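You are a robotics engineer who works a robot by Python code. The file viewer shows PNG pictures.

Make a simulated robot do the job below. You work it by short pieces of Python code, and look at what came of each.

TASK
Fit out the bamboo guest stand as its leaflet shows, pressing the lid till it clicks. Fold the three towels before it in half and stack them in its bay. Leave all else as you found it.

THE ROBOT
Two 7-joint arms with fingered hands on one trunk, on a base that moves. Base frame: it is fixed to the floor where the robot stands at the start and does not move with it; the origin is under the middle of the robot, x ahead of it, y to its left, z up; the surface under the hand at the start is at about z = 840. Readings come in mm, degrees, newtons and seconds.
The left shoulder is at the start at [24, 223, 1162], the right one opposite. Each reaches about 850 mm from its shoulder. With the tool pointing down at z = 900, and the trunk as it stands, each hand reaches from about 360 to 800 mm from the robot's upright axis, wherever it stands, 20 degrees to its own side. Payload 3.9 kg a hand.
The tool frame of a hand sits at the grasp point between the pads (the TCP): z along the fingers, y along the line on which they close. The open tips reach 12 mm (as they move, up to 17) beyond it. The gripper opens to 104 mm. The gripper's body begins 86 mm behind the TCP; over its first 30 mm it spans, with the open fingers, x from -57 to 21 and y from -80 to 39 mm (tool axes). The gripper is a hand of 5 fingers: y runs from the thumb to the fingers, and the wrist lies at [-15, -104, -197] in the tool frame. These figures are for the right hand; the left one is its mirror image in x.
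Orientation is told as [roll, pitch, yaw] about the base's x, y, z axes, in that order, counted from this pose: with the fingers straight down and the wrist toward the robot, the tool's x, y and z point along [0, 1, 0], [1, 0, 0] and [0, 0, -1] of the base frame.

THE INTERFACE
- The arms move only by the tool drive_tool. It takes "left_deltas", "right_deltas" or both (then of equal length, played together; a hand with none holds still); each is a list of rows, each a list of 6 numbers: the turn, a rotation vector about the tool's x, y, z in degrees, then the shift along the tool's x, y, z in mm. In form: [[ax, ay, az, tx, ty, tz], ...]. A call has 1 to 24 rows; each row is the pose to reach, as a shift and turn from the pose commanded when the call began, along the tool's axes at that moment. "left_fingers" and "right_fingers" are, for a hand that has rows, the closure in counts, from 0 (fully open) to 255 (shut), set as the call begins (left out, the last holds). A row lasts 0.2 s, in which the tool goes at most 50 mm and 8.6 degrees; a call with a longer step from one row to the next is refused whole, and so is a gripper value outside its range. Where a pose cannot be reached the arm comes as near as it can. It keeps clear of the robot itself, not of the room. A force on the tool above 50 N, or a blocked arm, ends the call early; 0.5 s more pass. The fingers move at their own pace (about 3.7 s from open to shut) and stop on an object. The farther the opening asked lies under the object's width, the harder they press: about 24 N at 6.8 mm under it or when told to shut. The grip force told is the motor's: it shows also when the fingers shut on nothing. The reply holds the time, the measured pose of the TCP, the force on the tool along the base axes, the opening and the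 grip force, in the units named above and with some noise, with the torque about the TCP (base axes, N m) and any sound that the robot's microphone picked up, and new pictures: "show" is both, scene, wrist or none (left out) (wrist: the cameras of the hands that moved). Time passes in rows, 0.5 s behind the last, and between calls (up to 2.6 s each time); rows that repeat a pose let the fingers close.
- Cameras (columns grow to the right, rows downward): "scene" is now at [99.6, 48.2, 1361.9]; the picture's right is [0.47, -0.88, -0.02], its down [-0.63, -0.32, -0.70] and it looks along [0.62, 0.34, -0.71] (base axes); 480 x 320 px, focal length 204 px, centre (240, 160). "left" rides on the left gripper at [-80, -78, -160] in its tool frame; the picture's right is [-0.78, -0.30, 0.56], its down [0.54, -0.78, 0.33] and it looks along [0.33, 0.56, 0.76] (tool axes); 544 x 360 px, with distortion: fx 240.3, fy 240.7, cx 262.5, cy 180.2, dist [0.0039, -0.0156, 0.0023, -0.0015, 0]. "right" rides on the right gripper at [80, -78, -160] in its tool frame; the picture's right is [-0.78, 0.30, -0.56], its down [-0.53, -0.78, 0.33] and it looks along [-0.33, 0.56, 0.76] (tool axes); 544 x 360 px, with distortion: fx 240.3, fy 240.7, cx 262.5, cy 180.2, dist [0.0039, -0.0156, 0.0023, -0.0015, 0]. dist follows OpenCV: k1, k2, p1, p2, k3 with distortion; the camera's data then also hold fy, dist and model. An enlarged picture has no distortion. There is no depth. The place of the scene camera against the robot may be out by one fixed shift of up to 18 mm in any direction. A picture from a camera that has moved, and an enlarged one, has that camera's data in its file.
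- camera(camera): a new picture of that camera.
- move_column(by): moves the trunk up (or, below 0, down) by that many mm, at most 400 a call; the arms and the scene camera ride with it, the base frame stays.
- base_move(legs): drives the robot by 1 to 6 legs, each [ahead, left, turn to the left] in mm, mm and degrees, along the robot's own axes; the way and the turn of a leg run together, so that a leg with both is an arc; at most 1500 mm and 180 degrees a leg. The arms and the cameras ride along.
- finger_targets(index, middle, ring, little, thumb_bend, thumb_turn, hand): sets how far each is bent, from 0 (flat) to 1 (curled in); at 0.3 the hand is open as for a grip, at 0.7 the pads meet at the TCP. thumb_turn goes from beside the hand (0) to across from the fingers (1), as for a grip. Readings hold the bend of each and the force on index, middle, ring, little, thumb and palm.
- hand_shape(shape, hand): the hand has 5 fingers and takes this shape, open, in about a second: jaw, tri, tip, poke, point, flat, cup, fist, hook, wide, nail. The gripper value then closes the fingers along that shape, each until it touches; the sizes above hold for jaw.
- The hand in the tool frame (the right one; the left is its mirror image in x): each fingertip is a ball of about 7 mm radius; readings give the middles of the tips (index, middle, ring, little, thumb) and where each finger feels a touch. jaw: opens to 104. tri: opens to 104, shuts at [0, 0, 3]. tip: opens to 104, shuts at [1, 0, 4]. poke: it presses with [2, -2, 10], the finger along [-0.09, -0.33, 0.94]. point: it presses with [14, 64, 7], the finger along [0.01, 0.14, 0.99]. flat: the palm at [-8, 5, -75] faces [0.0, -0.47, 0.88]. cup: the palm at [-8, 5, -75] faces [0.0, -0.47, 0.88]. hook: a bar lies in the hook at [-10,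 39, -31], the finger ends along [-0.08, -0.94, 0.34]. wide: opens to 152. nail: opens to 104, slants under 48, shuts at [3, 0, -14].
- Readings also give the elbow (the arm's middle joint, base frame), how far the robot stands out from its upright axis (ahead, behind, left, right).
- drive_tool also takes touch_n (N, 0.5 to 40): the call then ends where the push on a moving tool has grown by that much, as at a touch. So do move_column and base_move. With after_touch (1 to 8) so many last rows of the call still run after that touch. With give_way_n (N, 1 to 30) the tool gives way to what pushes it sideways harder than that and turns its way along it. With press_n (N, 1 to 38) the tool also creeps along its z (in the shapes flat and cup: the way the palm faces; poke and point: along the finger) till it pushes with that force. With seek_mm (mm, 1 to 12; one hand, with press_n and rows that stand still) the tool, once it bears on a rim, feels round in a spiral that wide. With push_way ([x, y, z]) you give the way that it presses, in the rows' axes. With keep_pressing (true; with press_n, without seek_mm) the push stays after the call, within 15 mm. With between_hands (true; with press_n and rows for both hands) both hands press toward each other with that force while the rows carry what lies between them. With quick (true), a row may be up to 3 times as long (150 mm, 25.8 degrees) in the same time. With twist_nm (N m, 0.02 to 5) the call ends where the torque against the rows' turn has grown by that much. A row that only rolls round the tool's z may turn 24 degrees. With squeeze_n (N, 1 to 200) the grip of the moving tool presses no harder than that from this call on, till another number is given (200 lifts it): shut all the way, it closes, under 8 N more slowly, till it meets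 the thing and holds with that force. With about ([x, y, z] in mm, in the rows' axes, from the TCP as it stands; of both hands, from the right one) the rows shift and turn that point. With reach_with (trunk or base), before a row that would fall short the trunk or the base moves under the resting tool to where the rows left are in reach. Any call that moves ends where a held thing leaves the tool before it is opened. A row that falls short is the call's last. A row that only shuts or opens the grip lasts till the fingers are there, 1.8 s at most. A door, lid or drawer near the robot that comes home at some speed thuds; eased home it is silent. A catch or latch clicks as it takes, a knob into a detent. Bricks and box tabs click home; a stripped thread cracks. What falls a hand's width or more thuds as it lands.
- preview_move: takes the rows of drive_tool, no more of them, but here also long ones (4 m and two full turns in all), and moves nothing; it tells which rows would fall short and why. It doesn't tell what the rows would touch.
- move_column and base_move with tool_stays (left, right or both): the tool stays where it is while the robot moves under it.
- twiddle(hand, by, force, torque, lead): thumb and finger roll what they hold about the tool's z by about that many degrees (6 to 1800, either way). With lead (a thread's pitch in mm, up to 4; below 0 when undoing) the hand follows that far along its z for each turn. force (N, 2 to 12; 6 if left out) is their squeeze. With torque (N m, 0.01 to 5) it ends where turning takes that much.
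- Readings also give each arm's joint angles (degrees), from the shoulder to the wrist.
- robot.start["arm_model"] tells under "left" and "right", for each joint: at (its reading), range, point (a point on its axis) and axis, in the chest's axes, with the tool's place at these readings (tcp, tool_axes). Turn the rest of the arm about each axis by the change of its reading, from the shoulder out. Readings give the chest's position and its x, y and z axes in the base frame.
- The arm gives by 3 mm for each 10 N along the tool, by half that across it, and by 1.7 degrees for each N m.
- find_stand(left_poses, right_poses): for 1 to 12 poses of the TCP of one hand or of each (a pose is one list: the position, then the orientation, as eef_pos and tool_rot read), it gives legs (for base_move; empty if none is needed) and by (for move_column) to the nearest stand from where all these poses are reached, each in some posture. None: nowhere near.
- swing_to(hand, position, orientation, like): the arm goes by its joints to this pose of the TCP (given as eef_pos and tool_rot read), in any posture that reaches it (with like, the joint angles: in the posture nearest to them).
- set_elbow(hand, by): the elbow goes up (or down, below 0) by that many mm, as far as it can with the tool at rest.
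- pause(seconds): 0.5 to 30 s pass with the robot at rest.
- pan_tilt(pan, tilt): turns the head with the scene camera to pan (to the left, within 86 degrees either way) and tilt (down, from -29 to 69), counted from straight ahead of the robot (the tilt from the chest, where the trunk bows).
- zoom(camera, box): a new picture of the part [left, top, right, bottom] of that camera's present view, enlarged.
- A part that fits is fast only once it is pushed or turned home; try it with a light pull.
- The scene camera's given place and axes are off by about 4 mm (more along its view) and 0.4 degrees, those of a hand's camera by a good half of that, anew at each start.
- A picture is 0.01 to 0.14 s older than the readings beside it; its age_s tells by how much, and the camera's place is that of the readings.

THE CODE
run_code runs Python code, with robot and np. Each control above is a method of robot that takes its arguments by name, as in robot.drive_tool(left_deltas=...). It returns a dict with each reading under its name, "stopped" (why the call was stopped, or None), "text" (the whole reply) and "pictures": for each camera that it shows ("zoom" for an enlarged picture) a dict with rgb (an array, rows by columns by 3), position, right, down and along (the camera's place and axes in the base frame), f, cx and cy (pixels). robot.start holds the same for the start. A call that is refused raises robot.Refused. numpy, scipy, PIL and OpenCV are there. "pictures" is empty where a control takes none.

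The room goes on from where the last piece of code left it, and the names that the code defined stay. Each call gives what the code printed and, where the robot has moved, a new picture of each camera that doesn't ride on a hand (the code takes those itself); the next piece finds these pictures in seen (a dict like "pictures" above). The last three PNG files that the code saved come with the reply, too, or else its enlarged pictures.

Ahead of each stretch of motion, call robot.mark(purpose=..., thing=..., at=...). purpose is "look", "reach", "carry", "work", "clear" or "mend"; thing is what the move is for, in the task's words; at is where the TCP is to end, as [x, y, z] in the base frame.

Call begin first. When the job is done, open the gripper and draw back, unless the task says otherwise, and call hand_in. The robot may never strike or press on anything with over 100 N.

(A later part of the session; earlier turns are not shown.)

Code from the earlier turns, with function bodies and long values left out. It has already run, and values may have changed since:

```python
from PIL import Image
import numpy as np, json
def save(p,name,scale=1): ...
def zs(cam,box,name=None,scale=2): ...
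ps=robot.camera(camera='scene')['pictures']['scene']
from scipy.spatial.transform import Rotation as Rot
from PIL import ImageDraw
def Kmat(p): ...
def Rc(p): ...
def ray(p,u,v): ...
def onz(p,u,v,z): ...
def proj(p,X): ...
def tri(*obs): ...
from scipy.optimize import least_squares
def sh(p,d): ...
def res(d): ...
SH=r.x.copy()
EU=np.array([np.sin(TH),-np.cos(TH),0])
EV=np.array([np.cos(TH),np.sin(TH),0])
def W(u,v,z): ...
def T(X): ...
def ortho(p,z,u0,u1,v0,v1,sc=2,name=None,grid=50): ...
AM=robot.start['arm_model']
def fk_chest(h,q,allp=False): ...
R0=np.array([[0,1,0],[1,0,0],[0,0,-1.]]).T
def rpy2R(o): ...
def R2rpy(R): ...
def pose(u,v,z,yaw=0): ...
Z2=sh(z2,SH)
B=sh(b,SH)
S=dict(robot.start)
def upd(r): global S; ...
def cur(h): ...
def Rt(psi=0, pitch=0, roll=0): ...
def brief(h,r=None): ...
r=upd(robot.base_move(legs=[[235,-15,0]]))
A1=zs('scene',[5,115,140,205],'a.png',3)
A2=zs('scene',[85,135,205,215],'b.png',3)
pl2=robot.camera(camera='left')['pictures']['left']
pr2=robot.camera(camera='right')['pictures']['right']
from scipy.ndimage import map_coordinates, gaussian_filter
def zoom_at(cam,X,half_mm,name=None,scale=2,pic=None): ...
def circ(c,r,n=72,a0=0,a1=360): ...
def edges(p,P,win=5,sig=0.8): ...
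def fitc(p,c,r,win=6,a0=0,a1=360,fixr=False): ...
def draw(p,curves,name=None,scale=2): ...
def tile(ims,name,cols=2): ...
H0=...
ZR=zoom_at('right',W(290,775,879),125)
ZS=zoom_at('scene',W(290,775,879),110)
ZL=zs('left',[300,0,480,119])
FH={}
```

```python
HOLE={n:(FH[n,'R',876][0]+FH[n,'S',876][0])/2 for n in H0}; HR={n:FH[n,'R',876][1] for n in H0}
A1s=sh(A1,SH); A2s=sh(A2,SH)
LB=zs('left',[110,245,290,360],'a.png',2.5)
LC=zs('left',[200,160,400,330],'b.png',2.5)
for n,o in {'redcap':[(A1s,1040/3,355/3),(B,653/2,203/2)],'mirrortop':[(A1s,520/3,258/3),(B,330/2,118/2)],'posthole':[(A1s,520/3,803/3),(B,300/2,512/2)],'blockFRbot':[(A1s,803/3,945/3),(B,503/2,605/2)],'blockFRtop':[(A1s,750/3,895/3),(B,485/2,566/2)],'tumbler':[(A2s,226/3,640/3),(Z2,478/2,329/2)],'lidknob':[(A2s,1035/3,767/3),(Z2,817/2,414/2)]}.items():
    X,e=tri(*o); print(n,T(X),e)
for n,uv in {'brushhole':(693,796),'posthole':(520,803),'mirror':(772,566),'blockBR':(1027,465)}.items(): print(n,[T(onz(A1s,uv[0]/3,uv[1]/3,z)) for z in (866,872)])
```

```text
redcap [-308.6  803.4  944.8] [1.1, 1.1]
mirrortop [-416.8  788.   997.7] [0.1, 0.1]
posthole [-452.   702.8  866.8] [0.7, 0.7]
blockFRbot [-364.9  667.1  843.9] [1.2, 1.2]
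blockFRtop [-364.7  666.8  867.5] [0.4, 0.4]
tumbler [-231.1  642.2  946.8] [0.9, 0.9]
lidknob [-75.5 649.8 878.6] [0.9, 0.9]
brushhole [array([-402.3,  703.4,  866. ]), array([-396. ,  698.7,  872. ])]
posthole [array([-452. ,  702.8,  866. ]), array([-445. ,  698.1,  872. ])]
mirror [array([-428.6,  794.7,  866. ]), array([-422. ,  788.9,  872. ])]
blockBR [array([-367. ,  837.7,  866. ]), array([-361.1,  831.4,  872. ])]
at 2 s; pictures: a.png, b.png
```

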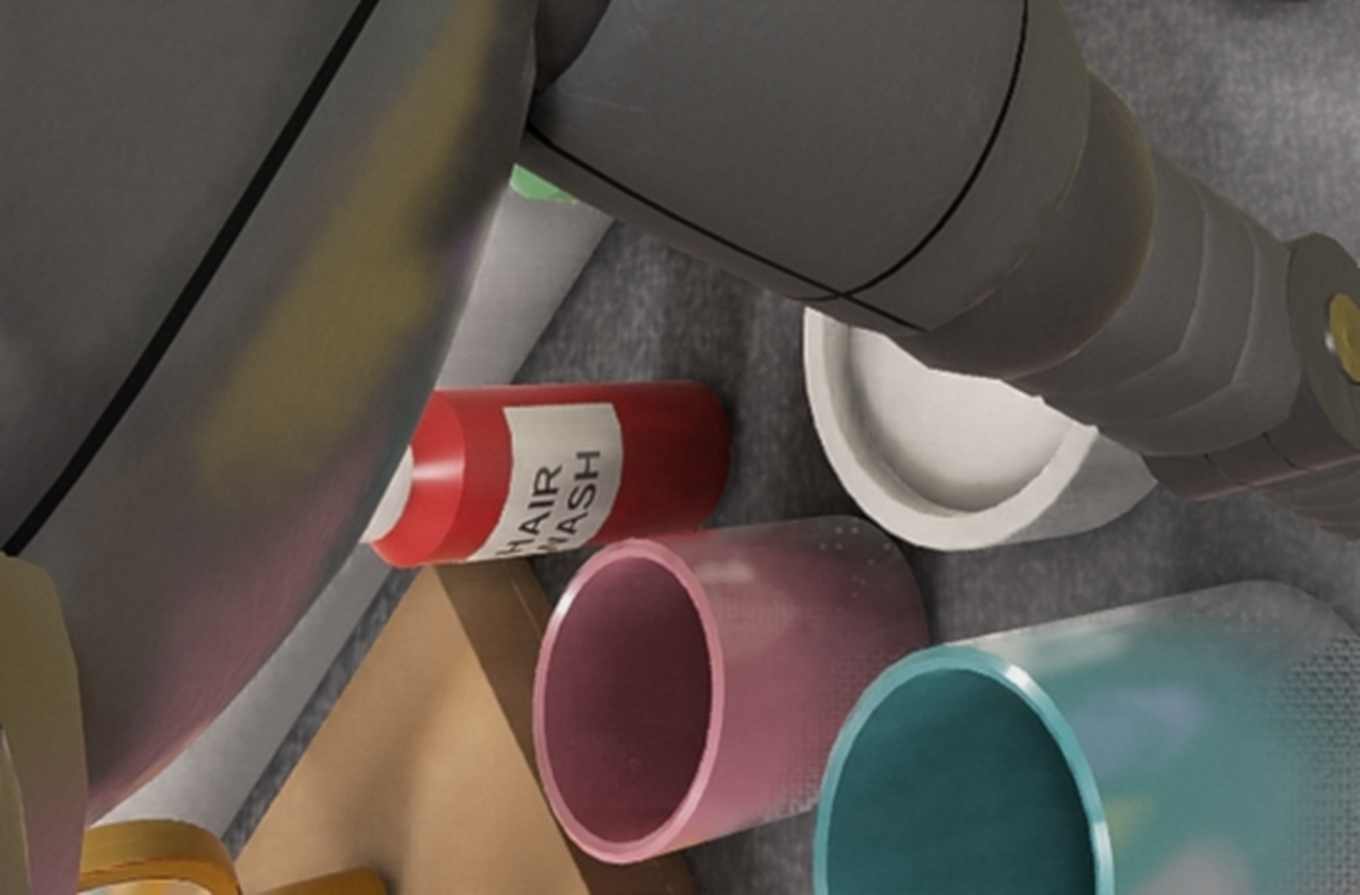

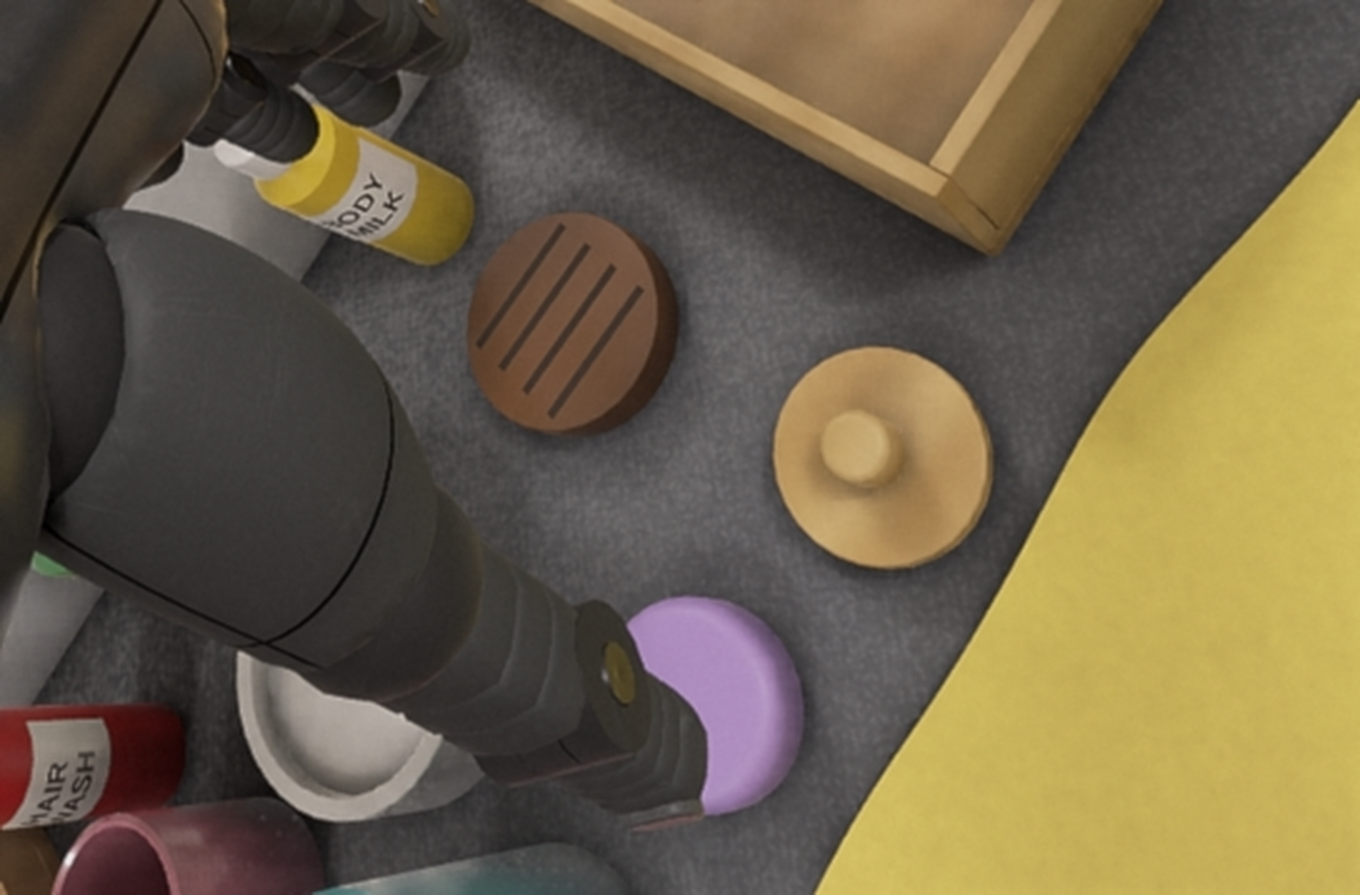

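```python
def fitpts(obs,z0,fixz=False):
    def Q(z): return np.array([T(onz(p,u/s_,v/s_,z))[:2] for p,s_,L in obs for u,v in L])
    q=Q(z0); c=q.mean(0); r0=np.linalg.norm(q-c,axis=1).mean()
    f=least_squares(lambda x:np.linalg.norm(Q(z0 if fixz else x[2])-x[:2],axis=1)-x[3],[*c,z0,r0])
    return f.x,np.abs(f.fun).max().round(1)
print('jar',fitpts([(A2s,3,[(81,472),(110,413),(235,364),(305,410),(262,483),(150,522)]),(LB,2.5,[(640,539),(560,598),(534,720),(615,863),(700,795),(724,690)])],915))
print('tumbler',fitpts([(A2s,3,[(85,682),(130,600),(280,534),(368,595),(300,695),(165,743)]),(LB,2.5,[(955,645),(870,695),(815,850),(1060,720),(1112,870)])],935))
print('dish',fitpts([(A2s,3,[(412,545),(445,468),(640,380),(742,455),(680,560),(510,618)]),(LB,2.5,[(804,345),(845,470),(955,550),(1040,510),(1095,432)])],880))
print('drain',fitpts([(A2s,3,[(920,515),(975,432),(1090,398),(1172,470),(1110,560),(1005,589)]),(LC,2.5,[(565,212),(490,255),(468,335),(545,432),(630,395),(658,310)])],855))
print('lid',fitpts([(A2s,3,[(939,830),(985,752),(1090,717),(1170,790),(1115,878),(1020,909)]),(LC,2.5,[(875,347),(795,390),(774,455),(885,567),(965,520),(985,450)])],855))
print('knob',fitpts([(A2s,3,[(1001,775),(1040,743),(1074,768),(1035,800)]),(LC,2.5,[(855,410),(821,447),(857,483),(891,446)])],875))
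print('soap',fitpts([(A2s,3,[(617,815),(665,742),(760,711),(838,770),(780,850),(690,878)]),(LC,2.5,[(680,597),(630,620),(750,635),(778,715),(740,795)])],860))
print('redcap top',fitpts([(A2s,3,[(162,175),(190,138),(230,129),(255,152),(230,187),(185,197)])],944,True))
print('red base',fitpts([(A2s,3,[(440,398),(425,425),(395,442),(362,449)]),(LB,2.5,[(700,382),(728,420),(730,465),(712,512)])],841,True))
print('yel base',fitpts([(A2s,3,[(1165,325),(1148,355),(1100,370),(1062,360)]),(LC,2.5,[(462,180),(474,215),(458,252),(425,265)])],841,True))
print('green base',fitpts([(A2s,3,[(713,328),(700,355),(670,372),(630,378),(600,374)])],841,True))
```

```text
jar (array([-325.7,  762.4,  879.3,   28.8]), np.float64(1.7))
tumbler (array([-248. ,  660.2,  924.9,   29.8]), np.float64(1.4))
dish (array([-224.6,  753.6,  862.8,   42.1]), np.float64(2.2))
drain (array([-101.9,  762.1,  849.8,   34.9]), np.float64(2.2))
lid (array([-79.1, 658.9, 846.8,  28. ]), np.float64(1.4))
knob (array([-78.4, 657.7, 865.4,   8.8]), np.float64(1.1))
soap (array([-161.7,  664.5,  850.3,   25.8]), np.float64(1.9))
redcap top (array([-307.6,  801.7,  944. ,   12.8]), np.float64(1.7))
red base (array([-310.9,  810.4,  841.1,   16.2]), np.float64(2.5))
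yel base (array([-101. ,  832.5,  840.9,   16.6]), np.float64(1.6))
green base (array([-239.7,  834.3, 2041.3,   17.9]), np.float64(0.9))
at 2 s; pictures: none, as the robot has not moved
```

```python
from scipy.spatial.transform import Slerp
from scipy.interpolate import PchipInterpolator
CAM={'left':dict(p=np.array([-80,-78,-160.]),R=None),'right':dict(p=np.array([80,-78,-160.]),R=None)}
for h,pic in (('left',pl2),('right',pr2)):
    p,R=cur(h); CAM[h]['p']=R.T@(pic['position']-p); CAM[h]['R']=Rc(pic)@R; print(CAM[h]['p'],np.array2string(CAM[h]['R'],precision=3))
def simcam(h,p,R):
    A=CAM[h]['R']@R.T; return dict(position=p+R@CAM[h]['p'],right=A[0],down=A[1],along=A[2],f=240.3,fy=240.7,cx=262.5,cy=180.2,dist=None)
def path(h,wps,vmax=42,amax=7.0,n=None,ease=True):
    """smooth path through (uvz,R) way points -> list of (pos,R)"""
    p0,Rr=cur(h); P=[p0]+[W(*w[0]) for w in wps]; Rs=[Rr]
    for w in wps: Rs.append(Rs[-1] if w[1] is None else w[1])
    P=np.array(P); rs=Rot.from_matrix(np.array(Rs))
    d=np.maximum(np.maximum(np.linalg.norm(np.diff(P,axis=0),axis=1)/vmax,np.degrees((rs[:-1].inv()*rs[1:]).magnitude())/amax),1e-3)
    t=np.r_[0,np.cumsum(d)]; f=PchipInterpolator(t,P) ; sl=Slerp(t,rs)
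    N=n or max(1,int(np.ceil(t[-1]+(1 if ease and t[-1]>1 else 0))))
    while True:
        w=np.ones(N)
        if ease and N>=3: w[0]=w[-1]=0.5
        ss=np.clip(np.cumsum(w)/w.sum()*t[-1],0,t[-1]); pp=f(ss); rr=sl(ss)
        st_=np.linalg.norm(np.diff(np.vstack([p0,pp]),axis=0),axis=1).max()
        al=Rot.from_matrix(np.concatenate([Rr[None],rr.as_matrix()])); an=np.degrees((al[:-1].inv()*al[1:]).magnitude()).max()
        if st_<49 and an<8.4: break
        N+=1
    return [(a,b) for a,b in zip(pp,rr.as_matrix())]
def rows(h,poses):
    p0,Rr=cur(h)
    return [[*map(float,np.degrees(Rot.from_matrix(Rr.T@R).as_rotvec())),*map(float,Rr.T@(p-p0))] for p,R in poses]
def prev(h,wps,**k):
    ps_=path(h,wps,**k); 
    if len(ps_)>24: ps_=path(h,wps,**k)[::-1][::2][::-1]
    r=robot.preview_move(**{h+'_deltas':rows(h,ps_)}); print(len(ps_),r['text'])
def go(h,wps,fingers=None,vmax=42,amax=7.0,n=None,ease=True,hold=0,quiet=False,**kw):
    ps_=path(h,wps,vmax,amax,n,ease); ps_+= [ps_[-1]]*hold
    assert len(ps_)<=24,len(ps_)
    a={h+'_deltas':rows(h,ps_)}
    if fingers is not None: a[h+'_fingers']=int(fingers)
    r=upd(robot.drive_tool(**a,**kw))
    if not quiet: brief(h,r)
    for l in r['text'].split('\n'):
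        k=l.split(':')[0]
        if k not in robot.start and not k.startswith('at ') : print('  >',l)
    return r
def cnt(w): return int(round(255*(1-w/104)))
PARK=((640,560,1050),Rt(55,15))
c=simcam('right',W(*PARK[0]),PARK[1]); print(T(c['position']),[proj(c,W(*x))[0] for x in [(208,850,876),(374,850,876),(374,850,1080),(350,714,876),(255,698,876),(0,660,900)]])
prev('right',[PARK])
prev('left',[((-200,740,1040),Rt(-12,3)),((-309,808,985),Rt(0,5))])
```

```text
[ -80.8  -77.9 -159. ] [[-0.776 -0.295  0.558]
 [ 0.534 -0.777  0.333]
 [ 0.335  0.556  0.76 ]]
[  80.1  -77.9 -158.4] [[-0.776  0.295 -0.558]
 [-0.535 -0.776  0.333]
 [-0.335  0.557  0.76 ]]
[ 689.3  427.7 1182.8] [array([246.4,  99.7]), array([266.4, 146.9]), array([329.7,  85.5]), array([218.3, 128.3]), array([201.7,  95. ]), array([170.1,  12.6])]
14 right hand would fall short: row 9, 10, 11, 12, 13, 14 (row 9: joint 7 at its end (1 is at the shoulder); short by 31.0 mm and 7.0 degrees; another posture of the arm reaches the last pose; with reach_with the robot looks for a place from which the rows are in reach)
right fingertips at the last pose, as now bent (base frame): [[799.0, -232.0, 1063.0], [816.0, -233.0, 1062.0], [833.0, -236.0, 1066.0], [847.0, -244.0, 1084.0], [793.0, -346.0, 1034.0]]
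8 every row is in reach
left fingertips at the last pose, as now bent (base frame): [[610.0, 684.0, 989.0], [602.0, 699.0, 988.0], [595.0, 714.0, 992.0], [583.0, 725.0, 1011.0], [505.0, 632.0, 980.0]]
at 2 s; pictures: scene
```

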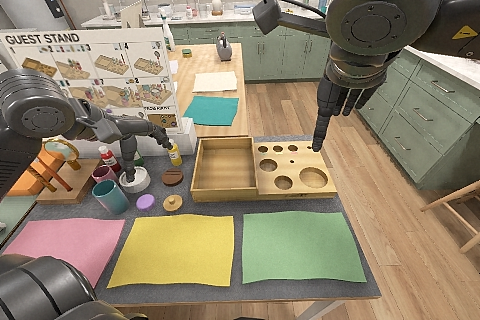

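```python
def chest():
    return np.array(S['chest position']),np.array(S['chest axes']).T
def fk(h,q,ch=None):
    C,A=ch or chest(); p,R,P=fk_chest(h,q,True); return C+A@p,A@R,[C+A@x for x in P]
def ik(h,p,R,q0,ch=None,wreg=0.02,qref=None):
    rg=np.array(AM[h]['range']); q0=np.clip(np.array(q0,float),rg[:,0]+1,rg[:,1]-1); qref=q0 if qref is None else np.array(qref)
    def f(q):
        a,B_,_=fk(h,q,ch); return np.r_[a-p,300*Rot.from_matrix(B_@R.T).as_rotvec(),wreg*(q-qref)]
    r=least_squares(f,q0,bounds=(rg[:,0]+.5,rg[:,1]-.5)); return r.x,np.linalg.norm(r.fun[:6])
nat=[10,50,30,110,60,-70,0]
for P_ in [PARK,((620,520,1050),Rt(35,15)),((600,480,1040),Rt(20,10)),((560,520,1040),Rt(10,0))]:
  c=simcam('right',W(*P_[0]),P_[1]); print(T(c['position']),[proj(c,W(*x))[0].round() for x in [(208,850,876),(374,850,876),(374,850,1080),(350,714,876),(255,698,876),(0,660,900)]])
  for q0 in (nat,S['right_joint angles']):
    q,e=ik('right',W(*P_[0]),P_[1],q0); print('   ',q,round(e,1),'elbow',T(fk('right',q)[2][3]))
q=S['left_joint angles']
for n,uvz,R in [('red',(-309,808,935),Rt(0,5)),('mid',(0,780,1040),Rt(0,5)),('redhole',(314,850,945),Rt(0,5)),('post',(-452,703,980),Rt(0,0)),('posthole',(374,850,1000),Rt(0,0)),('posthole',(374,850,1000),Rt(-20,0)),('mirror',(374,850,1110),Rt(0,0)),('mirror',(374,850,1110),Rt(-15,0)),('dish',(350,714,885),Rt(-20,0)),('lid',(-78,657,870),Rt(0,0)),('soap',(-160,660,855),Rt(0,0))]:
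    q,e=ik('left',W(*uvz),R,q); P=fk('left',q)[2]; print(n,q,round(e,1),'elbow',T(P[3]),'wrist',T(P[5]))
```

```text
[ 689.3  427.7 1182.8] [array([246., 100.]), array([266., 147.]), array([330.,  86.]), array([218., 128.]), array([202.,  95.]), array([170.,  13.])]
    [  70.3   25.    -4.2   54.5   75.  -114.5  -66.6] 0.0 elbow [ 591.4  292.2 1066.5]
    [  98.9   20.7 -146.5    2.5 -163.5 -107.4  -94.6] 42.7 elbow [ 577.5  331.6 1177.9]
[ 621.1  378.8 1182.8] [array([202.,  67.]), array([237., 118.]), array([295.,  47.]), array([188., 110.]), array([158.,  74.]), array([ 82., -34.])]
    [  53.5   33.4   -1.3   86.6   79.8 -103.   -39.4] 0.0 elbow [ 600.6  220.7 1003.6]
    [ 140.7   59.3 -146.5  117.5  -94.7   14.6 -171.5] 132.6 elbow [ 639.4   92.1 1281.6]
[ 560.4  354.6 1182.5] [array([176.,  21.]), array([225.,  79.]), array([283.,  -7.]), array([176.,  81.]), array([133.,  41.]), array([  -1., -103.])]
    [ 44.   41.5  -1.9 106.   76.6 -97.2 -18.7] 0.0 elbow [609.6 161.2 989.9]
    [ 128.1   71.3 -121.7  119.2  -90.    40.3 -171.5] 67.2 elbow [ 651.9   55.5 1223.2]
[ 494.7  429.3 1198.4] [array([149., -23.]), array([218.,  50.]), array([283., -65.]), array([161.,  68.]), array([101.,  22.]), array([-140., -186.])]
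    [  53.8   31.8  -13.1  106.6   60.3 -106.7   -2.8] 0.0 elbow [ 593.9  231.1 1000.1]
    [  96.5   60.9  -80.9  106.9  -89.9   64.6 -171.5] 1.7 elbow [ 661.8  131.1 1176.3]
red [-32.8  59.2  57.8  96.5  60.1 -67.5   8.6] 0.0 elbow [-348.2  398.8 1031.1] wrist [-324.   686.7 1122.4]
mid [-45.9 102.7  57.3 122.4  61.  -79.6  74.9] 0.0 elbow [-295.9  545.9 1212.2] wrist [ -15.   658.7 1227.4]
redhole [-65.5 146.5  56.2  92.5  61.5 -59.5  98.9] 82.3 elbow [ -72.2  642.1 1255.8] wrist [ 203.5  713.9 1152.5]
post [-63.8  54.2  89.9  84.8  83.2 -71.5 -14.5] 0.0 elbow [-376.2  322.2 1092.1] wrist [-467.   598.5 1177.2]
posthole [-65.5 146.5  65.2  89.1  68.9 -62.2  90.8] 119.1 elbow [ -71.2  641.3 1258.7] wrist [ 217.   717.7 1204.7]
posthole [-65.5 146.5  63.7  87.   71.7 -51.3  72.2] 96.3 elbow [ -71.3  641.4 1258.2] wrist [ 212.6  730.2 1200.3]
mirror [-65.5 146.5  79.3  84.8  70.2 -73.8  81.7] 114.4 elbow [ -70.6  639.8 1263.3] wrist [ 222.   715.1 1286.6]
mirror [-65.5 146.5  78.8  83.   73.1 -66.3  67.6] 96.1 elbow [ -70.6  639.9 1263.1] wrist [ 219.4  724.8 1286.3]
dish [-65.5 146.5  53.2 108.8  56.3 -51.4  99.8] 93.9 elbow [ -72.6  642.4 1254.9] wrist [ 196.4  635.  1115.7]
lid [-65.5  75.   46.6 141.6  32.1 -70.3  79. ] 0.0 elbow [-364.9  430.7 1122.8] wrist [ -93.   552.5 1067.2]
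soap [-65.5  56.1  51.7 135.   38.  -60.3  54.4] 0.0 elbow [-375.2  330.8 1087.5] wrist [-175.   555.5 1052.2]
at 2 s; pictures: none, as the robot has not moved
```

```python
# faster FK with analytic jacobian
def rod(a,t):
    K=np.array([[0,-a[2],a[1]],[a[2],0,-a[0]],[-a[1],a[0],0]]); return np.eye(3)+np.sin(t)*K+(1-np.cos(t))*K@K
MOD={h:dict(ax=np.array(AM[h]['axis'])/np.linalg.norm(AM[h]['axis'],axis=1)[:,None],pt=np.array(AM[h]['point']),at=np.array(AM[h]['at']),rg=np.array(AM[h]['range']),tcp=np.array(AM[h]['tcp']),ta=np.array(AM[h]['tool_axes']).T) for h in AM if h in('left','right')}
def fkj(h,q,ch):
    m=MOD[h]; R=ch[1].copy(); t=ch[0].copy(); P=[];A=[]
    for i in range(7):
        p=m['pt'][i]; P.append(R@p+t); A.append(R@m['ax'][i]); Ri=rod(m['ax'][i],np.radians(q[i]-m['at'][i])); t=t+R@(p-Ri@p); R=R@Ri
    pos=R@m['tcp']+t; P=np.array(P);A=np.array(A)
    return pos,R@m['ta'],P,np.vstack([np.cross(A,pos-P).T,300*A.T])*np.pi/180
def ik2(h,p,R,q0,ch=None,it=80,center=0.0):
    ch=ch or chest(); rg=MOD[h]['rg']; q=np.clip(np.array(q0,float),rg[:,0],rg[:,1]); mid=rg.mean(1); half=(rg[:,1]-rg[:,0])/2
    for k in range(it):
        a,B_,P,J=fkj(h,q,ch); e=np.r_[p-a,300*Rot.from_matrix(R@B_.T).as_rotvec()]
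        Jw=J.copy()
        for _ in range(2):
            Ji=Jw.T@np.linalg.inv(Jw@Jw.T+0.3*np.eye(6)); dq=Ji@e
            if center and k<it-15: dq+=(np.eye(7)-Ji@Jw)@(-center*((q-mid)/half)**5)
            bad=((q<=rg[:,0])&(dq<0))|((q>=rg[:,1])&(dq>0))
            if not bad.any(): break
            Jw[:,bad]=0
        dq*=min(1,10/(np.abs(dq).max()+1e-9)); q=np.clip(q+dq,rg[:,0],rg[:,1])
        if np.linalg.norm(e)<0.05 and not center: break
    return q,np.linalg.norm(e),P
KEY=[('red',(-309,808,935),Rt(0,5)),('yel',(-101,832,935),Rt(0,5)),('mid',(0,780,1040),Rt(0,5)),('redhole',(314,850,945),Rt(0,5)),('redhole-20',(314,850,945),Rt(-20,5)),('post',(-452,703,980),Rt(0,0)),('posthole',(374,850,1000),Rt(0,0)),('posthole-20',(374,850,1000),Rt(-20,0)),('mirror',(374,850,1110),Rt(0,0)),('mirror-15',(374,850,1110),Rt(-15,0)),('dish',(350,714,885),Rt(-20,0)),('lid',(-78,657,870),Rt(0,0)),('soap',(-160,660,855),Rt(0,0))]
for n,uvz,R in KEY:
    q,e,P=ik2('left',W(*uvz),R,[60,20,0,90,60,-80,20],center=15,it=120); print(n,q.round(),round(e,1),'elbow',T(P[3]).round(),'wrist',T(P[5]).round())
```

```text
red [-18.  54.  55.  97.  54. -76.   3.] 0.0 elbow [-322.  414.  990.] wrist [-324.  687. 1122.]
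yel [ -6.  84.   6. 111.  49. -64.  58.] 0.0 elbow [-333.  500. 1129.] wrist [-116.  711. 1122.]
mid [ 87.  78. -70. 122.  57. -89.  69.] 0.0 elbow [-292.  556. 1160.] wrist [ -15.  659. 1227.]
redhole [ 81.  21. -75.  71.  35. -87.  76.] 0.0 elbow [   9.  644. 1103.] wrist [ 299.  729. 1132.]
redhole-20 [ 76.  26. -68.  77.  37. -76.  56.] 0.0 elbow [ -25.  645. 1083.] wrist [ 258.  741. 1132.]
post [-31.  54.  86.  85.  62. -91. -21.] 0.0 elbow [-343.  377. 1012.] wrist [-467.  598. 1177.]
posthole [ 93.   8. -81.  49.  49. -84.  70.] 0.0 elbow [  83.  626. 1163.] wrist [ 359.  745. 1197.]
posthole-20 [ 90.  14. -75.  57.  51. -76.  51.] 0.0 elbow [  49.  639. 1149.] wrist [ 324.  757. 1197.]
mirror [105.   4. -84.  40.  59. -87.  63.] 0.0 elbow [  99.  609. 1234.] wrist [ 359.  745. 1307.]
mirror-15 [104.   9. -81.  47.  62. -82.  51.] 0.0 elbow [  70.  624. 1227.] wrist [ 332.  753. 1307.]
dish [ 78.  22. -84.  92.  40. -83.  80.] 0.0 elbow [  -2.  643. 1085.] wrist [ 300.  621. 1082.]
lid [-30.  53.  26. 142.  30. -85.  55.] 0.0 elbow [-331.  381.  992.] wrist [ -93.  552. 1067.]
soap [-29.  32.  44. 135.  36. -83.  23.] 0.0 elbow [-281.  302.  925.] wrist [-175.  555. 1052.]
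at 2 s; pictures: none, as the robot has not moved
```

```python
print('cabinet corner',T(onz(ps,1228/3,508/3,0)),'stool foot',T(onz(ps,1265/3,563/3,0)),T(onz(ps,1370/3,668/3,0)))
for P_ in [((650,570,1030),Rt(45,25)),((660,590,1030),Rt(50,28)),((640,560,1030),Rt(45,22))]:
    c=simcam('right',W(*P_[0]),P_[1]); print(T(c['position']),[proj(c,W(*x))[0].round() for x in [(208,850,876),(374,850,876),(374,850,1080),(350,714,876),(255,698,876),(0,660,900)]])
    q,e,P=ik2('right',W(*P_[0]),P_[1],nat,center=15,it=120); print('   ',q.round(),round(e,1),T(P[3]))
prev('left',[((-200,740,1040),Rt(-12,3)),((-309,808,985),Rt(0,5)),((-309,808,1060),Rt(0,5)),((0,780,1060),Rt(0,5)),((314,850,1000),Rt(0,5))])
```

```text
cabinet corner [1493.5 1284.2    0. ] stool foot [1472.5 1084.6    0. ] [1519.3  776.7    0. ]
[ 690.7  416.1 1140.6] [array([198.,  99.]), array([227., 144.]), array([283.,  75.]), array([175., 128.]), array([150.,  95.]), array([98.,  9.])]
    [ 67.  42. -32.  59. 110. -87. -64.] 0.0 [ 632.8  211.8 1068.8]
[ 718.2  436.6 1133.3] [array([200., 113.]), array([226., 156.]), array([281.,  87.]), array([173., 137.]), array([151., 106.]), array([110.,  29.])]
    [ 74.  35. -33.  41. 109. -94. -75.] 0.0 [ 620.5  256.1 1091. ]
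[ 676.4  410.3 1147.7] [array([208.,  94.]), array([237., 140.]), array([295.,  71.]), array([186., 125.]), array([162.,  91.]), array([110.,   3.])]
    [ 67.  45. -35.  65. 110. -85. -61.] 0.0 [ 637.8  198.  1071.1]
15 left hand would fall short: row 14, 15 (row 14: joint 1, 2 at its end (1 is at the shoulder); short by 29.0 mm and 0.0 degrees; another posture of the arm reaches the last pose; with reach_with the robot looks for a place from which the rows are in reach)
left fingertips at the last pose, as now bent (base frame): [[949.0, 160.0, 1003.0], [941.0, 175.0, 1002.0], [934.0, 190.0, 1006.0], [922.0, 201.0, 1025.0], [844.0, 108.0, 994.0]]
at 2 s; pictures: scene
```

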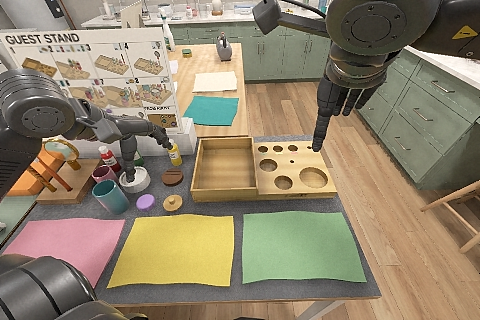

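```python
def family(h,p,R,q0,ch=None,step=4,n=60):
    ch=ch or chest(); q,e,P=ik2(h,p,R,q0,ch); out=[(q,P)]; rg=MOD[h]['rg']
    for sg in (1,-1):
        qq=q.copy(); last=None
        for k in range(n):
            J=fkj(h,qq,ch)[3]; nv=np.linalg.svd(J)[2][-1]
            if last is None: nv*=sg
            elif nv@last<0: nv=-nv
            last=nv; q2=qq+step*nv
            if (q2<rg[:,0]).any() or (q2>rg[:,1]).any(): break
            qq,e,P=ik2(h,p,R,q2,ch)
            if e>0.5: break
            out.append((qq,P)) if sg>0 else out.insert(0,(qq,P))
    return out
for n,uvz,R in [KEY[0],KEY[1],KEY[2],KEY[3],KEY[5]]:
    print(n)
    for q,P in family('left',W(*uvz),R,[20,40,20,100,60,-90,20] if uvz[0]<100 else [80,20,-70,70,35,-87,76])[::6]: print('  ',q.round(),T(P[3]).round())
```

```text
red
   [ 128.   30.  115.   97.  -70.  -53. -113.] [ -99.  616. 1313.]
   [ 114.   25.  108.   97.  -61.  -66. -106.] [ -57.  642. 1259.]
   [ 99.  21. 101.  97. -52. -78. -97.] [ -31.  654. 1192.]
   [ 85.  20.  93.  97. -41. -88. -88.] [ -23.  652. 1122.]
   [ 72.  20.  85.  97. -29. -96. -76.] [ -32.  638. 1056.]
   [  59.   22.   78.   97.  -16. -102.  -64.] [ -57.  613. 1000.]
   [  46.   25.   71.   97.   -3. -104.  -51.] [-93. 582. 957.]
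   [  34.   30.   65.   97.   11. -103.  -38.] [-138.  545.  930.]
   [ 21.  35.  60.  97.  24. -99. -25.] [-189.  505.  920.]
   [  7.  42.  56.  97.  36. -92. -13.] [-243.  467.  931.]
   [ -7.  49.  55.  97.  47. -83.  -3.] [-293.  432.  961.]
   [-24.  56.  56.  97.  56. -73.   5.] [-333.  407. 1005.]
   [-42.  62.  61.  97.  63. -63.  11.] [-359.  393. 1055.]
   [-61.  66.  69.  97.  69. -54.  16.] [-373.  388. 1103.]
yel
   [114.  -7. 119. 111. -52. -52. -96.] [ 115.  585. 1273.]
   [102. -12. 107. 111. -49. -63. -85.] [ 145.  583. 1208.]
   [ 89. -15.  93. 111. -45. -73. -75.] [ 156.  578. 1139.]
   [ 76. -14.  80. 111. -38. -82. -64.] [ 147.  570. 1071.]
   [ 63. -10.  68. 111. -31. -90. -53.] [ 120.  559. 1008.]
   [ 52.  -4.  57. 111. -22. -96. -41.] [ 76. 546. 955.]
   [  42.    4.   46.  111.  -11. -100.  -27.] [ 18. 533. 917.]
   [  33.   13.   38.  111.    0. -102.  -13.] [-48. 521. 896.]
   [  25.   24.   30.  111.   11. -100.    1.] [-119.  510.  896.]
   [ 18.  36.  23. 111.  22. -96.  15.] [-189.  501.  916.]
   [ 12.  49.  17. 111.  32. -89.  29.] [-252.  495.  958.]
   [  5.  63.  11. 111.  40. -80.  41.] [-300.  494. 1019.]
   [ -1.  78.   6. 111.  47. -69.  53.] [-329.  497. 1093.]
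   [-14.  88.  11. 111.  50. -61.  61.] [-334.  502. 1150.]
   [-32.  89.  28. 111.  50. -60.  62.] [-334.  502. 1156.]
   [-49.  90.  45. 111.  50. -59.  62.] [-333.  503. 1157.]
   [-66.  90.  61. 111.  51. -59.  63.] [-333.  503. 1158.]
mid
   [  40.   49.   -4.  122.   34. -115.   44.] [-201.  576. 1003.]
   [  44.   61.  -15.  122.   44. -106.   55.] [-247.  572. 1052.]
   [ 53.  71. -30. 122.  50. -99.  62.] [-274.  565. 1100.]
   [ 67.  76. -47. 122.  54. -93.  66.] [-285.  560. 1132.]
   [ 82.  78. -65. 122.  56. -89.  69.] [-291.  557. 1154.]
   [ 98.  79. -83. 122.  58. -87.  71.] [-294.  554. 1172.]
   [ 114.   79. -100.  122.   59.  -84.   72.] [-295.  551. 1188.]
   [ 130.   78. -118.  122.   61.  -81.   74.] [-296.  547. 1206.]
   [ 145.   75. -135.  122.   62.  -76.   77.] [-295.  542. 1230.]
redhole
   [ 118.    6. -147.   71.   87.  -49.   98.] [  70.  604. 1287.]
   [ 112.   13. -132.   71.   75.  -59.   96.] [  41.  628. 1255.]
   [ 104.   18. -116.   71.   64.  -69.   92.] [  20.  643. 1215.]
   [ 95.  21. -99.  71.  52. -77.  87.] [   9.  650. 1170.]
   [ 86.  21. -83.  71.  41. -84.  80.] [   7.  648. 1125.]
   [ 77.  19. -67.  71.  29. -89.  72.] [  14.  639. 1081.]
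   [ 69.  15. -52.  71.  16. -93.  64.] [  30.  621. 1042.]
   [ 62.   8. -37.  71.   3. -94.  54.] [  55.  597. 1010.]
   [ 58.   0. -23.  71. -11. -94.  44.] [ 86. 568. 989.]
   [ 55.  -9.  -9.  71. -25. -90.  34.] [122. 536. 980.]
   [ 55. -18.   5.  71. -38. -85.  25.] [159. 504. 986.]
post
   [-65.  54.  90.  85.  84. -71. -14.] [-377.  321. 1096.]
   [-47.  54.  88.  85.  73. -82. -17.] [-363.  345. 1048.]
   [-29.  53.  86.  85.  62. -92. -21.] [-342.  379. 1010.]
   [ -12.   53.   84.   85.   49. -101.  -27.] [-316.  420.  984.]
   [   4.   51.   83.   85.   36. -109.  -36.] [-287.  465.  973.]
   [  20.   50.   83.   85.   21. -114.  -46.] [-259.  508.  977.]
at 2 s; pictures: none, as the robot has not moved
```

```python
def simpath(h,q,wps,ch=None,verbose=True):
    ch=ch or chest(); p0,R0_,_,_=fkj(h,q,ch); out=[]
    for uvz,R in wps:
        p1=W(*uvz); n=int(np.linalg.norm(p1-p0)/25)+2; sl=Slerp([0,1],Rot.from_matrix([R0_,R])); em=0
        for t in np.linspace(0,1,n)[1:]:
            q,e,P=ik2(h,p0+(p1-p0)*t,sl(t).as_matrix(),q,ch,it=20); em=max(em,e)
        p0,R0_=p1,R
        if verbose: print('   ',uvz,q.round(),'err',round(em,1),'elbow',T(P[3]).round())
    return q
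seq=[((-309,808,935),Rt(0,5)),((-309,790,1060),Rt(0,5)),((0,780,1060),Rt(0,5)),((314,850,1000),Rt(0,5)),((314,850,945),Rt(0,5)),((100,800,1040),Rt(0,5)),((-101,832,935),Rt(0,5)),((-101,800,1030),Rt(0,5)),((260,850,1000),Rt(0,5)),((-100,740,1080),Rt(0,0)),((-452,703,1000),Rt(0,0)),((-452,703,1100),Rt(0,0)),((374,850,1100),Rt(-20,0)),((-78,657,1000),Rt(0,0)),((-78,657,870),Rt(0,0)),((-78,657,1000),Rt(0,0)),((255,698,1000),Rt(-20,0))]
C,A=chest()
print('now'); simpath('left',S['left_joint angles'],seq[:4])
for dz in (0,100):
  ch=(C+[0,0,dz],A)
  for q0 in ([0,45,55,97,42,-88,-8],[15,38,58,97,30,-96,-20]):
    q,e,P=ik2('left',W(*seq[0][0]),seq[0][1],q0,ch); print(dz,q.round()); simpath('left',q,seq,ch)
```

```text
now
    (-309, 808, 935) [-29.  58.  57.  97.  59. -70.   7.] err 0.0 elbow [-342.  402. 1020.]
    (-309, 790, 1060) [-28.  66.  72.  98.  64. -88.   8.] err 0.0 elbow [-351.  431. 1061.]
    (0, 780, 1060) [-36. 105.  50. 121.  65. -79.  74.] err 0.0 elbow [-294.  543. 1230.]
    (314, 850, 1000) [-66. 147.  64.  90.  64. -66.  93.] err 66.5 elbow [ -68.  642. 1257.]
0 [  0.  45.  55.  97.  42. -88.  -8.]
    (-309, 808, 935) [  0.  45.  55.  97.  42. -88.  -8.] err 0.0 elbow [-269.  449.  943.]
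    (-309, 790, 1060) [   5.   59.   58.   98.   48. -103.   -2.] err 0.0 elbow [-300.  484. 1008.]
    (0, 780, 1060) [  46.   57.  -12.  121.   42. -112.   50.] err 0.0 elbow [-226.  582. 1044.]
    (314, 850, 1000) [ 72.  12. -45.  71.  14. -98.  58.] err 0.0 elbow [  45.  623. 1060.]
    (314, 850, 945) [ 67.  13. -47.  71.  12. -93.  61.] err 0.0 elbow [  37.  615. 1032.]
    (100, 800, 1040) [  58.   43.  -29.  113.   30. -113.   54.] err 0.0 elbow [-141.  618. 1034.]
    (-101, 832, 935) [  2.  72.   8. 111.  44. -74.  48.] err 0.0 elbow [-320.  495. 1061.]
    (-101, 800, 1030) [  2.  77.  21. 118.  55. -87.  48.] err 0.0 elbow [-328.  499. 1096.]
    (260, 850, 1000) [-66. 147.  63.  88.  65. -69.  91.] err 24.0 elbow [ -68.  642. 1256.]
    (-100, 740, 1080) [-37.  84.  67. 124.  70. -94.  53.] err 4.2 elbow [-343.  485. 1146.]
    (-452, 703, 1000) [-38.  56.  89.  84.  67. -90. -18.] err 0.0 elbow [-355.  370. 1033.]
    (-452, 703, 1100) [ -41.   67.  102.   79.   66. -102.  -17.] err 0.0 elbow [-364.  409. 1084.]
    (374, 850, 1100) [-66. 147.  78.  82.  74. -63.  63.] err 87.7 elbow [ -67.  641. 1261.]
    (-78, 657, 1000) [-57.  75.  74. 144.  62. -90.  66.] err 69.2 elbow [-363.  438. 1124.]
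    (-78, 657, 870) [-66.  75.  47. 142.  32. -70.  79.] err 5.3 elbow [-365.  431. 1124.]
    (-78, 657, 1000) [-54.  75.  72. 144.  62. -90.  66.] err 5.3 elbow [-362.  438. 1121.]
    (255, 698, 1000) [-66. 143.  71. 113.  65. -75.  90.] err 2.4 elbow [ -90.  641. 1254.]
0 [ 15.  38.  58.  97.  30. -96. -20.]
    (-309, 808, 935) [ 15.  38.  58.  97.  30. -96. -20.] err 0.0 elbow [-213.  488.  922.]
    (-309, 790, 1060) [  24.   52.   54.   98.   34. -112.  -12.] err 0.0 elbow [-251.  528.  989.]
    (0, 780, 1060) [  45.   53.   -8.  121.   38. -115.   47.] err 0.0 elbow [-210.  585. 1028.]
    (314, 850, 1000) [ 71.  11. -43.  71.  12. -99.  57.] err 0.0 elbow [  49.  620. 1054.]
    (314, 850, 945) [ 66.  12. -45.  71.  10. -94.  59.] err 0.0 elbow [  41.  611. 1026.]
    (100, 800, 1040) [  56.   41.  -26.  113.   28. -114.   52.] err 0.0 elbow [-132.  617. 1025.]
    (-101, 832, 935) [  5.  65.  11. 111.  41. -79.  42.] err 0.0 elbow [-304.  494. 1026.]
    (-101, 800, 1030) [  9.  72.  18. 118.  52. -91.  44.] err 0.0 elbow [-316.  505. 1069.]
    (260, 850, 1000) [  69.   21.  -45.   82.   19. -101.   58.] err 0.0 elbow [  -7.  633. 1049.]
    (-100, 740, 1080) [  20.   71.   21.  124.   60. -110.   45.] err 0.0 elbow [-305.  521. 1070.]
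    (-452, 703, 1000) [  -9.   55.   85.   84.   47. -105.  -28.] err 0.0 elbow [-316.  434.  993.]
    (-452, 703, 1100) [  -9.   68.   88.   79.   49. -113.  -24.] err 0.0 elbow [-338.  461. 1060.]
    (374, 850, 1100) [-66. 147.  78.  82.  74. -63.  63.] err 87.7 elbow [ -67.  641. 1261.]
    (-78, 657, 1000) [-57.  75.  74. 144.  62. -90.  66.] err 69.2 elbow [-363.  438. 1124.]
    (-78, 657, 870) [-66.  75.  47. 142.  32. -70.  79.] err 5.3 elbow [-365.  431. 1124.]
    (-78, 657, 1000) [-54.  75.  72. 144.  62. -90.  66.] err 5.3 elbow [-362.  438. 1121.]
    (255, 698, 1000) [-66. 143.  71. 113.  65. -75.  90.] err 2.4 elbow [ -90.  641. 1254.]
100 [ -2.  36.  53.  91.  39. -75. -14.]
    (-309, 808, 935) [ -2.  36.  53.  91.  39. -75. -14.] err 0.0 elbow [-242.  419. 1007.]
    (-309, 790, 1060) [ -1.  46.  58. 101.  44. -93.  -7.] err 0.0 elbow [-275.  446. 1048.]
    (0, 780, 1060) [  24.   38.    4.  124.   20. -107.   35.] err 0.0 elbow [-179.  525. 1030.]
    (314, 850, 1000) [ 56.   4. -31.  70.  -6. -89.  51.] err 0.0 elbow [  63.  573. 1078.]
    (314, 850, 945) [ 52.   4. -32.  66.  -7. -83.  54.] err 0.0 elbow [  57.  561. 1060.]
    (100, 800, 1040) [  36.   30.  -14.  114.    9. -106.   42.] err 0.0 elbow [-110.  555. 1031.]
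    (-101, 832, 935) [  2.  44.  14. 106.  25. -74.  29.] err 0.0 elbow [-248.  455. 1028.]
    (-101, 800, 1030) [  4.  50.  21. 118.  33. -90.  32.] err 0.0 elbow [-266.  472. 1055.]
    (260, 850, 1000) [ 52.  13. -32.  81.   0. -92.  51.] err 0.0 elbow [  10.  582. 1064.]
    (-100, 740, 1080) [   9.   49.   28.  128.   39. -110.   32.] err 0.0 elbow [-256.  485. 1055.]
    (-452, 703, 1000) [-17.  45.  80.  84.  52. -89. -29.] err 0.0 elbow [-304.  385. 1056.]
    (-452, 703, 1100) [ -19.   55.   86.   84.   54. -100.  -24.] err 0.0 elbow [-330.  411. 1102.]
    (374, 850, 1100) [ 77.   7. -46.  57.  26. -85.  40.] err 0.0 elbow [  77.  619. 1189.]
    (-78, 657, 1000) [-35.  61.  33. 144.  38. -86.  60.] err 0.0 elbow [-348.  402. 1133.]
    (-78, 657, 870) [-33.  54.   9. 131.  15. -68.  64.] err 0.0 elbow [-335.  373. 1096.]
    (-78, 657, 1000) [-35.  62.  34. 144.  38. -85.  61.] err 0.0 elbow [-350.  403. 1137.]
    (255, 698, 1000) [  48.   27.  -46.  112.   21. -102.   57.] err 0.0 elbow [ -65.  588. 1062.]
100 [ 10.  29.  60.  91.  28. -83. -26.]
    (-309, 808, 935) [ 10.  29.  60.  91.  28. -83. -26.] err 0.0 elbow [-185.  453.  988.]
    (-309, 790, 1060) [  15.   39.   60.  101.   31. -101.  -18.] err 0.0 elbow [-220.  488. 1027.]
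    (0, 780, 1060) [  27.   20.   14.  124.    4. -111.   15.] err 0.0 elbow [-88. 512. 992.]
    (314, 850, 1000) [ 52.  -5. -16.  70. -20. -87.  41.] err 0.0 elbow [  98.  539. 1063.]
    (314, 850, 945) [ 48.  -4. -16.  66. -20. -80.  44.] err 0.0 elbow [  89.  528. 1045.]
    (100, 800, 1040) [  33.   14.   -1.  114.   -6. -106.   24.] err 0.0 elbow [-35. 522. 998.]
    (-101, 832, 935) [ 10.  25.  26. 106.  15. -81.   9.] err 0.0 elbow [-158.  449.  975.]
    (-101, 800, 1030) [  15.   30.   28.  118.   19. -100.   12.] err 0.0 elbow [-170.  480.  995.]
    (260, 850, 1000) [ 47.   3. -16.  81. -14. -91.  38.] err 0.0 elbow [  54.  545. 1041.]
    (-100, 740, 1080) [  15.   41.   29.  128.   33. -115.   24.] err 0.0 elbow [-218.  494. 1030.]
    (-452, 703, 1000) [-11.  44.  81.  84.  47. -93. -32.] err 0.0 elbow [-292.  402. 1047.]
    (-452, 703, 1100) [ -12.   55.   85.   84.   49. -104.  -27.] err 0.0 elbow [-320.  427. 1095.]
    (374, 850, 1100) [ 75.   5. -40.  57.  21. -87.  37.] err 0.0 elbow [  86.  612. 1178.]
    (-78, 657, 1000) [-24.  51.  29. 144.  35. -93.  50.] err 0.0 elbow [-319.  391. 1076.]
    (-78, 657, 870) [-29.  41.  14. 131.  15. -72.  49.] err 0.0 elbow [-301.  333. 1044.]
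    (-78, 657, 1000) [-24.  51.  29. 144.  35. -93.  50.] err 0.0 elbow [-319.  391. 1076.]
    (255, 698, 1000) [  44.   23.  -41.  112.   17. -103.   52.] err 0.0 elbow [ -54.  573. 1043.]
at 2 s; pictures: none, as the robot has not moved
```

```python
robot.mark(purpose='reach',thing='red bottle',at=list(map(float,cur('left')[0])))
r=upd(robot.move_column(by=100,tool_stays='left')); brief('left',r); brief('right',r)
print(S['chest position'],S['chest axes'],S['left_joint angles'],S['trunk travel left (down, up)'],S['robot x, y, heading'])
PARK=((650,570,1040),Rt(45,22))
q,e,P=ik2('right',W(*PARK[0]),PARK[1],nat,center=15,it=120); print(q.round(),e,T(P[3]))
q0=np.array(S['right_joint angles'])
for t in np.linspace(0,1,9):
    p,R,P,_=fkj('right',q0+(q-q0)*t,chest()); print(T(p).round(),T(P[5]).round(),T(P[3]).round())
qpark=q
```

```text
left t 4.5 uvz [ -82.3  653.8 1031.4] rpy [ -0.1   0.  -29.2] F [ 0.3 -0.2  0. ] M [ 0.05 -0.01  0.03] w 103.6 ff 0.1 [0.1, 0.0, 0.1, 0.0, 0.1, 0.1] stop None
right t 4.5 uvz [ 275.9  607.5 1247.4] rpy [ -0.1   0.1 -28.9] F [ 0.   0.1 -0.3] M [ 0.   -0.01  0.  ] w 103.6 ff 0.0 [0.1, 0.0, 0.0, 0.0, 0.0, 0.1] stop None
[205.7, -12.8, 1262.7] [[1.0, -0.0004, -0.0013], [0.0004, 1.0, -0.0021], [0.0013, 0.0021, 1.0]] [-36.9, 57.4, 46.6, 137.2, 61.8, -77.0, 21.0] [-378.0, 13.0] [234.0, -15.0, 0.0]
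[ 59.  37. -32.  51. 104. -85. -74.] 1.3683468745925765e-12 [ 609.6  213.9 1140.9]
[ 279.  606. 1248.] [ 241.  508. 1446.] [ 492.  341. 1412.]
[ 177.  597. 1277.] [ 296.  534. 1455.] [ 517.  342. 1376.]
[ 152.  619. 1402.] [ 361.  556. 1452.] [ 539.  339. 1338.]
[ 262.  683. 1523.] [ 434.  572. 1433.] [ 558.  330. 1300.]
[ 465.  752. 1533.] [ 511.  577. 1401.] [ 574.  315. 1263.]
[ 654.  777. 1407.] [ 587.  570. 1357.] [ 588.  296. 1227.]
[ 738.  741. 1220.] [ 660.  548. 1303.] [ 598.  272. 1194.]
[ 713.  663. 1080.] [ 725.  512. 1244.] [ 605.  245. 1165.]
[ 650.  570. 1040.] [ 781.  460. 1184.] [ 610.  214. 1141.]
at 4 s; pictures: scene
```

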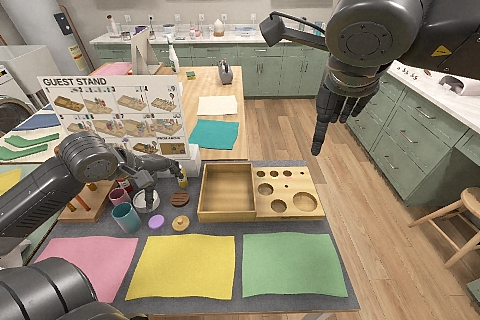

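```python
best=[]
tg=[(208,850,876),(374,850,876),(374,850,1060),(350,714,876),(255,698,876),(296,783,1000)]
def free_px(uv): 
    x,y=uv; return 15<x<500 and 15<y<345 and (x<250 or y<115) and (y<270 or x<205)
import itertools
for u,v,z,psi,pit,rol in itertools.product((600,680),(480,560,640),(1060,1140),(-30,-10,10,30),(0,20,40),(0,20,40)):
    R=Rt(psi,pit,rol); c=simcam('right',W(u,v,z),R)
    if not all(free_px(proj(c,W(*x))[0]) for x in tg): continue
    q=np.array(S['right_joint angles']); p0,R0_=cur('right'); sl=Slerp([0,1],Rot.from_matrix([R0_,R])); em=0
    for t in np.linspace(0,1,9)[1:]:
        q,e,P=ik2('right',p0+(W(u,v,z)-p0)*t,sl(t).as_matrix(),q,it=15); em=max(em,e)
        if em>1: break
    if em<1:
        rg=MOD['right']['rg']; mg=np.minimum(q-rg[:,0],rg[:,1]-q).min(); best.append((mg,(u,v,z,psi,pit,rol),q.round(),T(c['position']).round(),T(P[3]).round()))
best.sort(key=lambda x:-x[0])
for b_ in best[:14]: print(b_)
print(len(best))
```

```text
(np.float64(37.64405578334967), (600, 560, 1140, -30, 20, 40), array([  88.,   71.,  -92.,  105.,  -97.,   18., -134.]), array([ 569.,  425., 1276.]), array([ 653.,   62., 1257.]))
(np.float64(33.46792995605031), (600, 560, 1140, -30, 0, 40), array([  85.,   64.,  -80.,   95.,  -81.,   44., -139.]), array([ 596.,  472., 1313.]), array([ 656.,   99., 1253.]))
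(np.float64(31.131369969776955), (600, 640, 1140, -30, 0, 40), array([  85.,   50.,  -78.,   79.,  -83.,   46., -141.]), array([ 596.,  552., 1313.]), array([ 645.,  180., 1246.]))
(np.float64(30.36299081976057), (600, 480, 1140, -30, 0, 40), array([  87.,   79.,  -83.,  107.,  -77.,   43., -142.]), array([ 596.,  392., 1313.]), array([ 646.,   19., 1261.]))
(np.float64(29.391492436947203), (600, 560, 1060, -30, 0, 40), array([  79.,   64.,  -86.,   94.,  -82.,   33., -143.]), array([ 596.,  472., 1233.]), array([ 654.,   99., 1234.]))
(np.float64(25.57852004748824), (600, 480, 1140, -30, 20, 40), array([  88.,   85.,  -92.,  116.,  -86.,   18., -146.]), array([ 569.,  345., 1276.]), array([ 634.,  -18., 1260.]))
(np.float64(25.133918735891797), (600, 480, 1060, -30, 0, 40), array([  81.,   78.,  -90.,  106.,  -78.,   31., -147.]), array([ 596.,  392., 1233.]), array([ 646.,   22., 1249.]))
(np.float64(15.827341777520246), (600, 560, 1060, -10, 40, 40), array([  97.,   60., -131.,   85., -130.,  -40., -113.]), array([ 610.,  385., 1142.]), array([ 655.,  122., 1271.]))
(np.float64(13.683722285793039), (680, 560, 1140, -30, 0, 40), array([  84.,   62.,  -77.,   77.,  -69.,   50., -158.]), array([ 676.,  472., 1313.]), array([ 655.,  114., 1248.]))
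(np.float64(11.21735764174855), (680, 480, 1140, -30, 0, 40), array([  85.,   76.,  -80.,   90.,  -64.,   49., -161.]), array([ 676.,  392., 1313.]), array([ 649.,   35., 1258.]))
(np.float64(11.027297335296623), (600, 480, 1060, 10, 40, 0), array([  79.,   83., -100.,  111., -153.,  -10., -129.]), array([ 549.,  307., 1131.]), array([ 638.,   -5., 1248.]))
(np.float64(9.06305018515883), (600, 480, 1140, -10, 0, 20), array([  92.,   71.,  -82.,  102.,  -78.,   59., -163.]), array([ 566.,  407., 1316.]), array([ 654.,   64., 1270.]))
(np.float64(8.87341990742641), (600, 560, 1140, -10, 0, 20), array([  91.,   57.,  -81.,   87.,  -80.,   59., -163.]), array([ 566.,  487., 1316.]), array([ 653.,  144., 1269.]))
(np.float64(7.082387476176251), (600, 480, 1060, -10, 40, 40), array([ 105.,   72., -140.,   96., -136.,  -41., -113.]), array([ 610.,  305., 1142.]), array([ 651.,   47., 1277.]))
18
at 4 s; pictures: none, as the robot has not moved
```

```python
PARK=((610,590,1070),Rt(-30,0,40))
prev('right',[PARK])
simpath('left',np.array(S['left_joint angles']),seq)
prev('left',[((-200,740,1040),Rt(-12,3)),((-309,808,985),Rt(0,5)),((-309,808,1030),Rt(0,5)),((0,780,1030),Rt(0,5)),((314,850,1000),Rt(0,5))])
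```

```text
11 every row is in reach
right fingertips at the last pose, as now bent (base frame): [[870.0, -244.0, 1073.0], [871.0, -256.0, 1061.0], [871.0, -272.0, 1053.0], [868.0, -295.0, 1058.0], [753.0, -247.0, 1070.0]]
    (-309, 808, 935) [-29.  55.  42.  90.  54. -54.   7.] err 0.0 elbow [-339.  385. 1100.]
    (-309, 790, 1060) [-34.  59.  60.  99.  60. -73.   9.] err 0.0 elbow [-354.  390. 1132.]
    (0, 780, 1060) [-39. 113.  26. 121.  52. -61.  92.] err 0.0 elbow [-274.  548. 1358.]
    (314, 850, 1000) [-66. 147.  47.  94.  60. -51. 104.] err 110.5 elbow [ -80.  627. 1366.]
    (314, 850, 945) [-66. 147.  41.  96.  56. -46. 110.] err 135.4 elbow [ -81.  628. 1364.]
    (100, 800, 1040) [-55. 134.  36. 110.  56. -59. 105.] err 114.2 elbow [-163.  604. 1384.]
    (-101, 832, 935) [-55. 105.  20. 103.  35. -39.  92.] err 0.0 elbow [-295.  544. 1302.]
    (-101, 800, 1030) [-27.  85.  21. 116.  47. -64.  63.] err 0.0 elbow [-345.  481. 1237.]
    (260, 850, 1000) [-66. 147.  45.  93.  60. -52. 104.] err 70.5 elbow [ -80.  627. 1365.]
    (-100, 740, 1080) [-21.  75.  33. 126.  55. -85.  54.] err 50.3 elbow [-347.  462. 1190.]
    (-452, 703, 1000) [-36.  49.  75.  83.  65. -77. -21.] err 0.0 elbow [-344.  340. 1097.]
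    (-452, 703, 1100) [-39.  57.  87.  84.  67. -89. -17.] err 0.0 elbow [-362.  364. 1137.]
    (374, 850, 1100) [-66. 147.  60.  86.  74. -48.  72.] err 107.8 elbow [ -78.  626. 1369.]
    (-78, 657, 1000) [-52.  74.  41. 141.  39. -77.  72.] err 89.8 elbow [-367.  423. 1202.]
    (-78, 657, 870) [-62. 101.  11. 129.  10. -57. 117.] err 0.0 elbow [-312.  529. 1275.]
    (-78, 657, 1000) [-50.  73.  39. 141.  39. -78.  71.] err 0.0 elbow [-366.  421. 1196.]
    (255, 698, 1000) [-66. 147.  49. 112.  56. -56. 103.] err 24.8 elbow [ -80.  627. 1366.]
14 every row is in reach
left fingertips at the last pose, as now bent (base frame): [[949.0, 159.0, 1003.0], [942.0, 175.0, 1002.0], [934.0, 190.0, 1007.0], [923.0, 201.0, 1025.0], [844.0, 108.0, 994.0]]
at 4 s; pictures: scene
```

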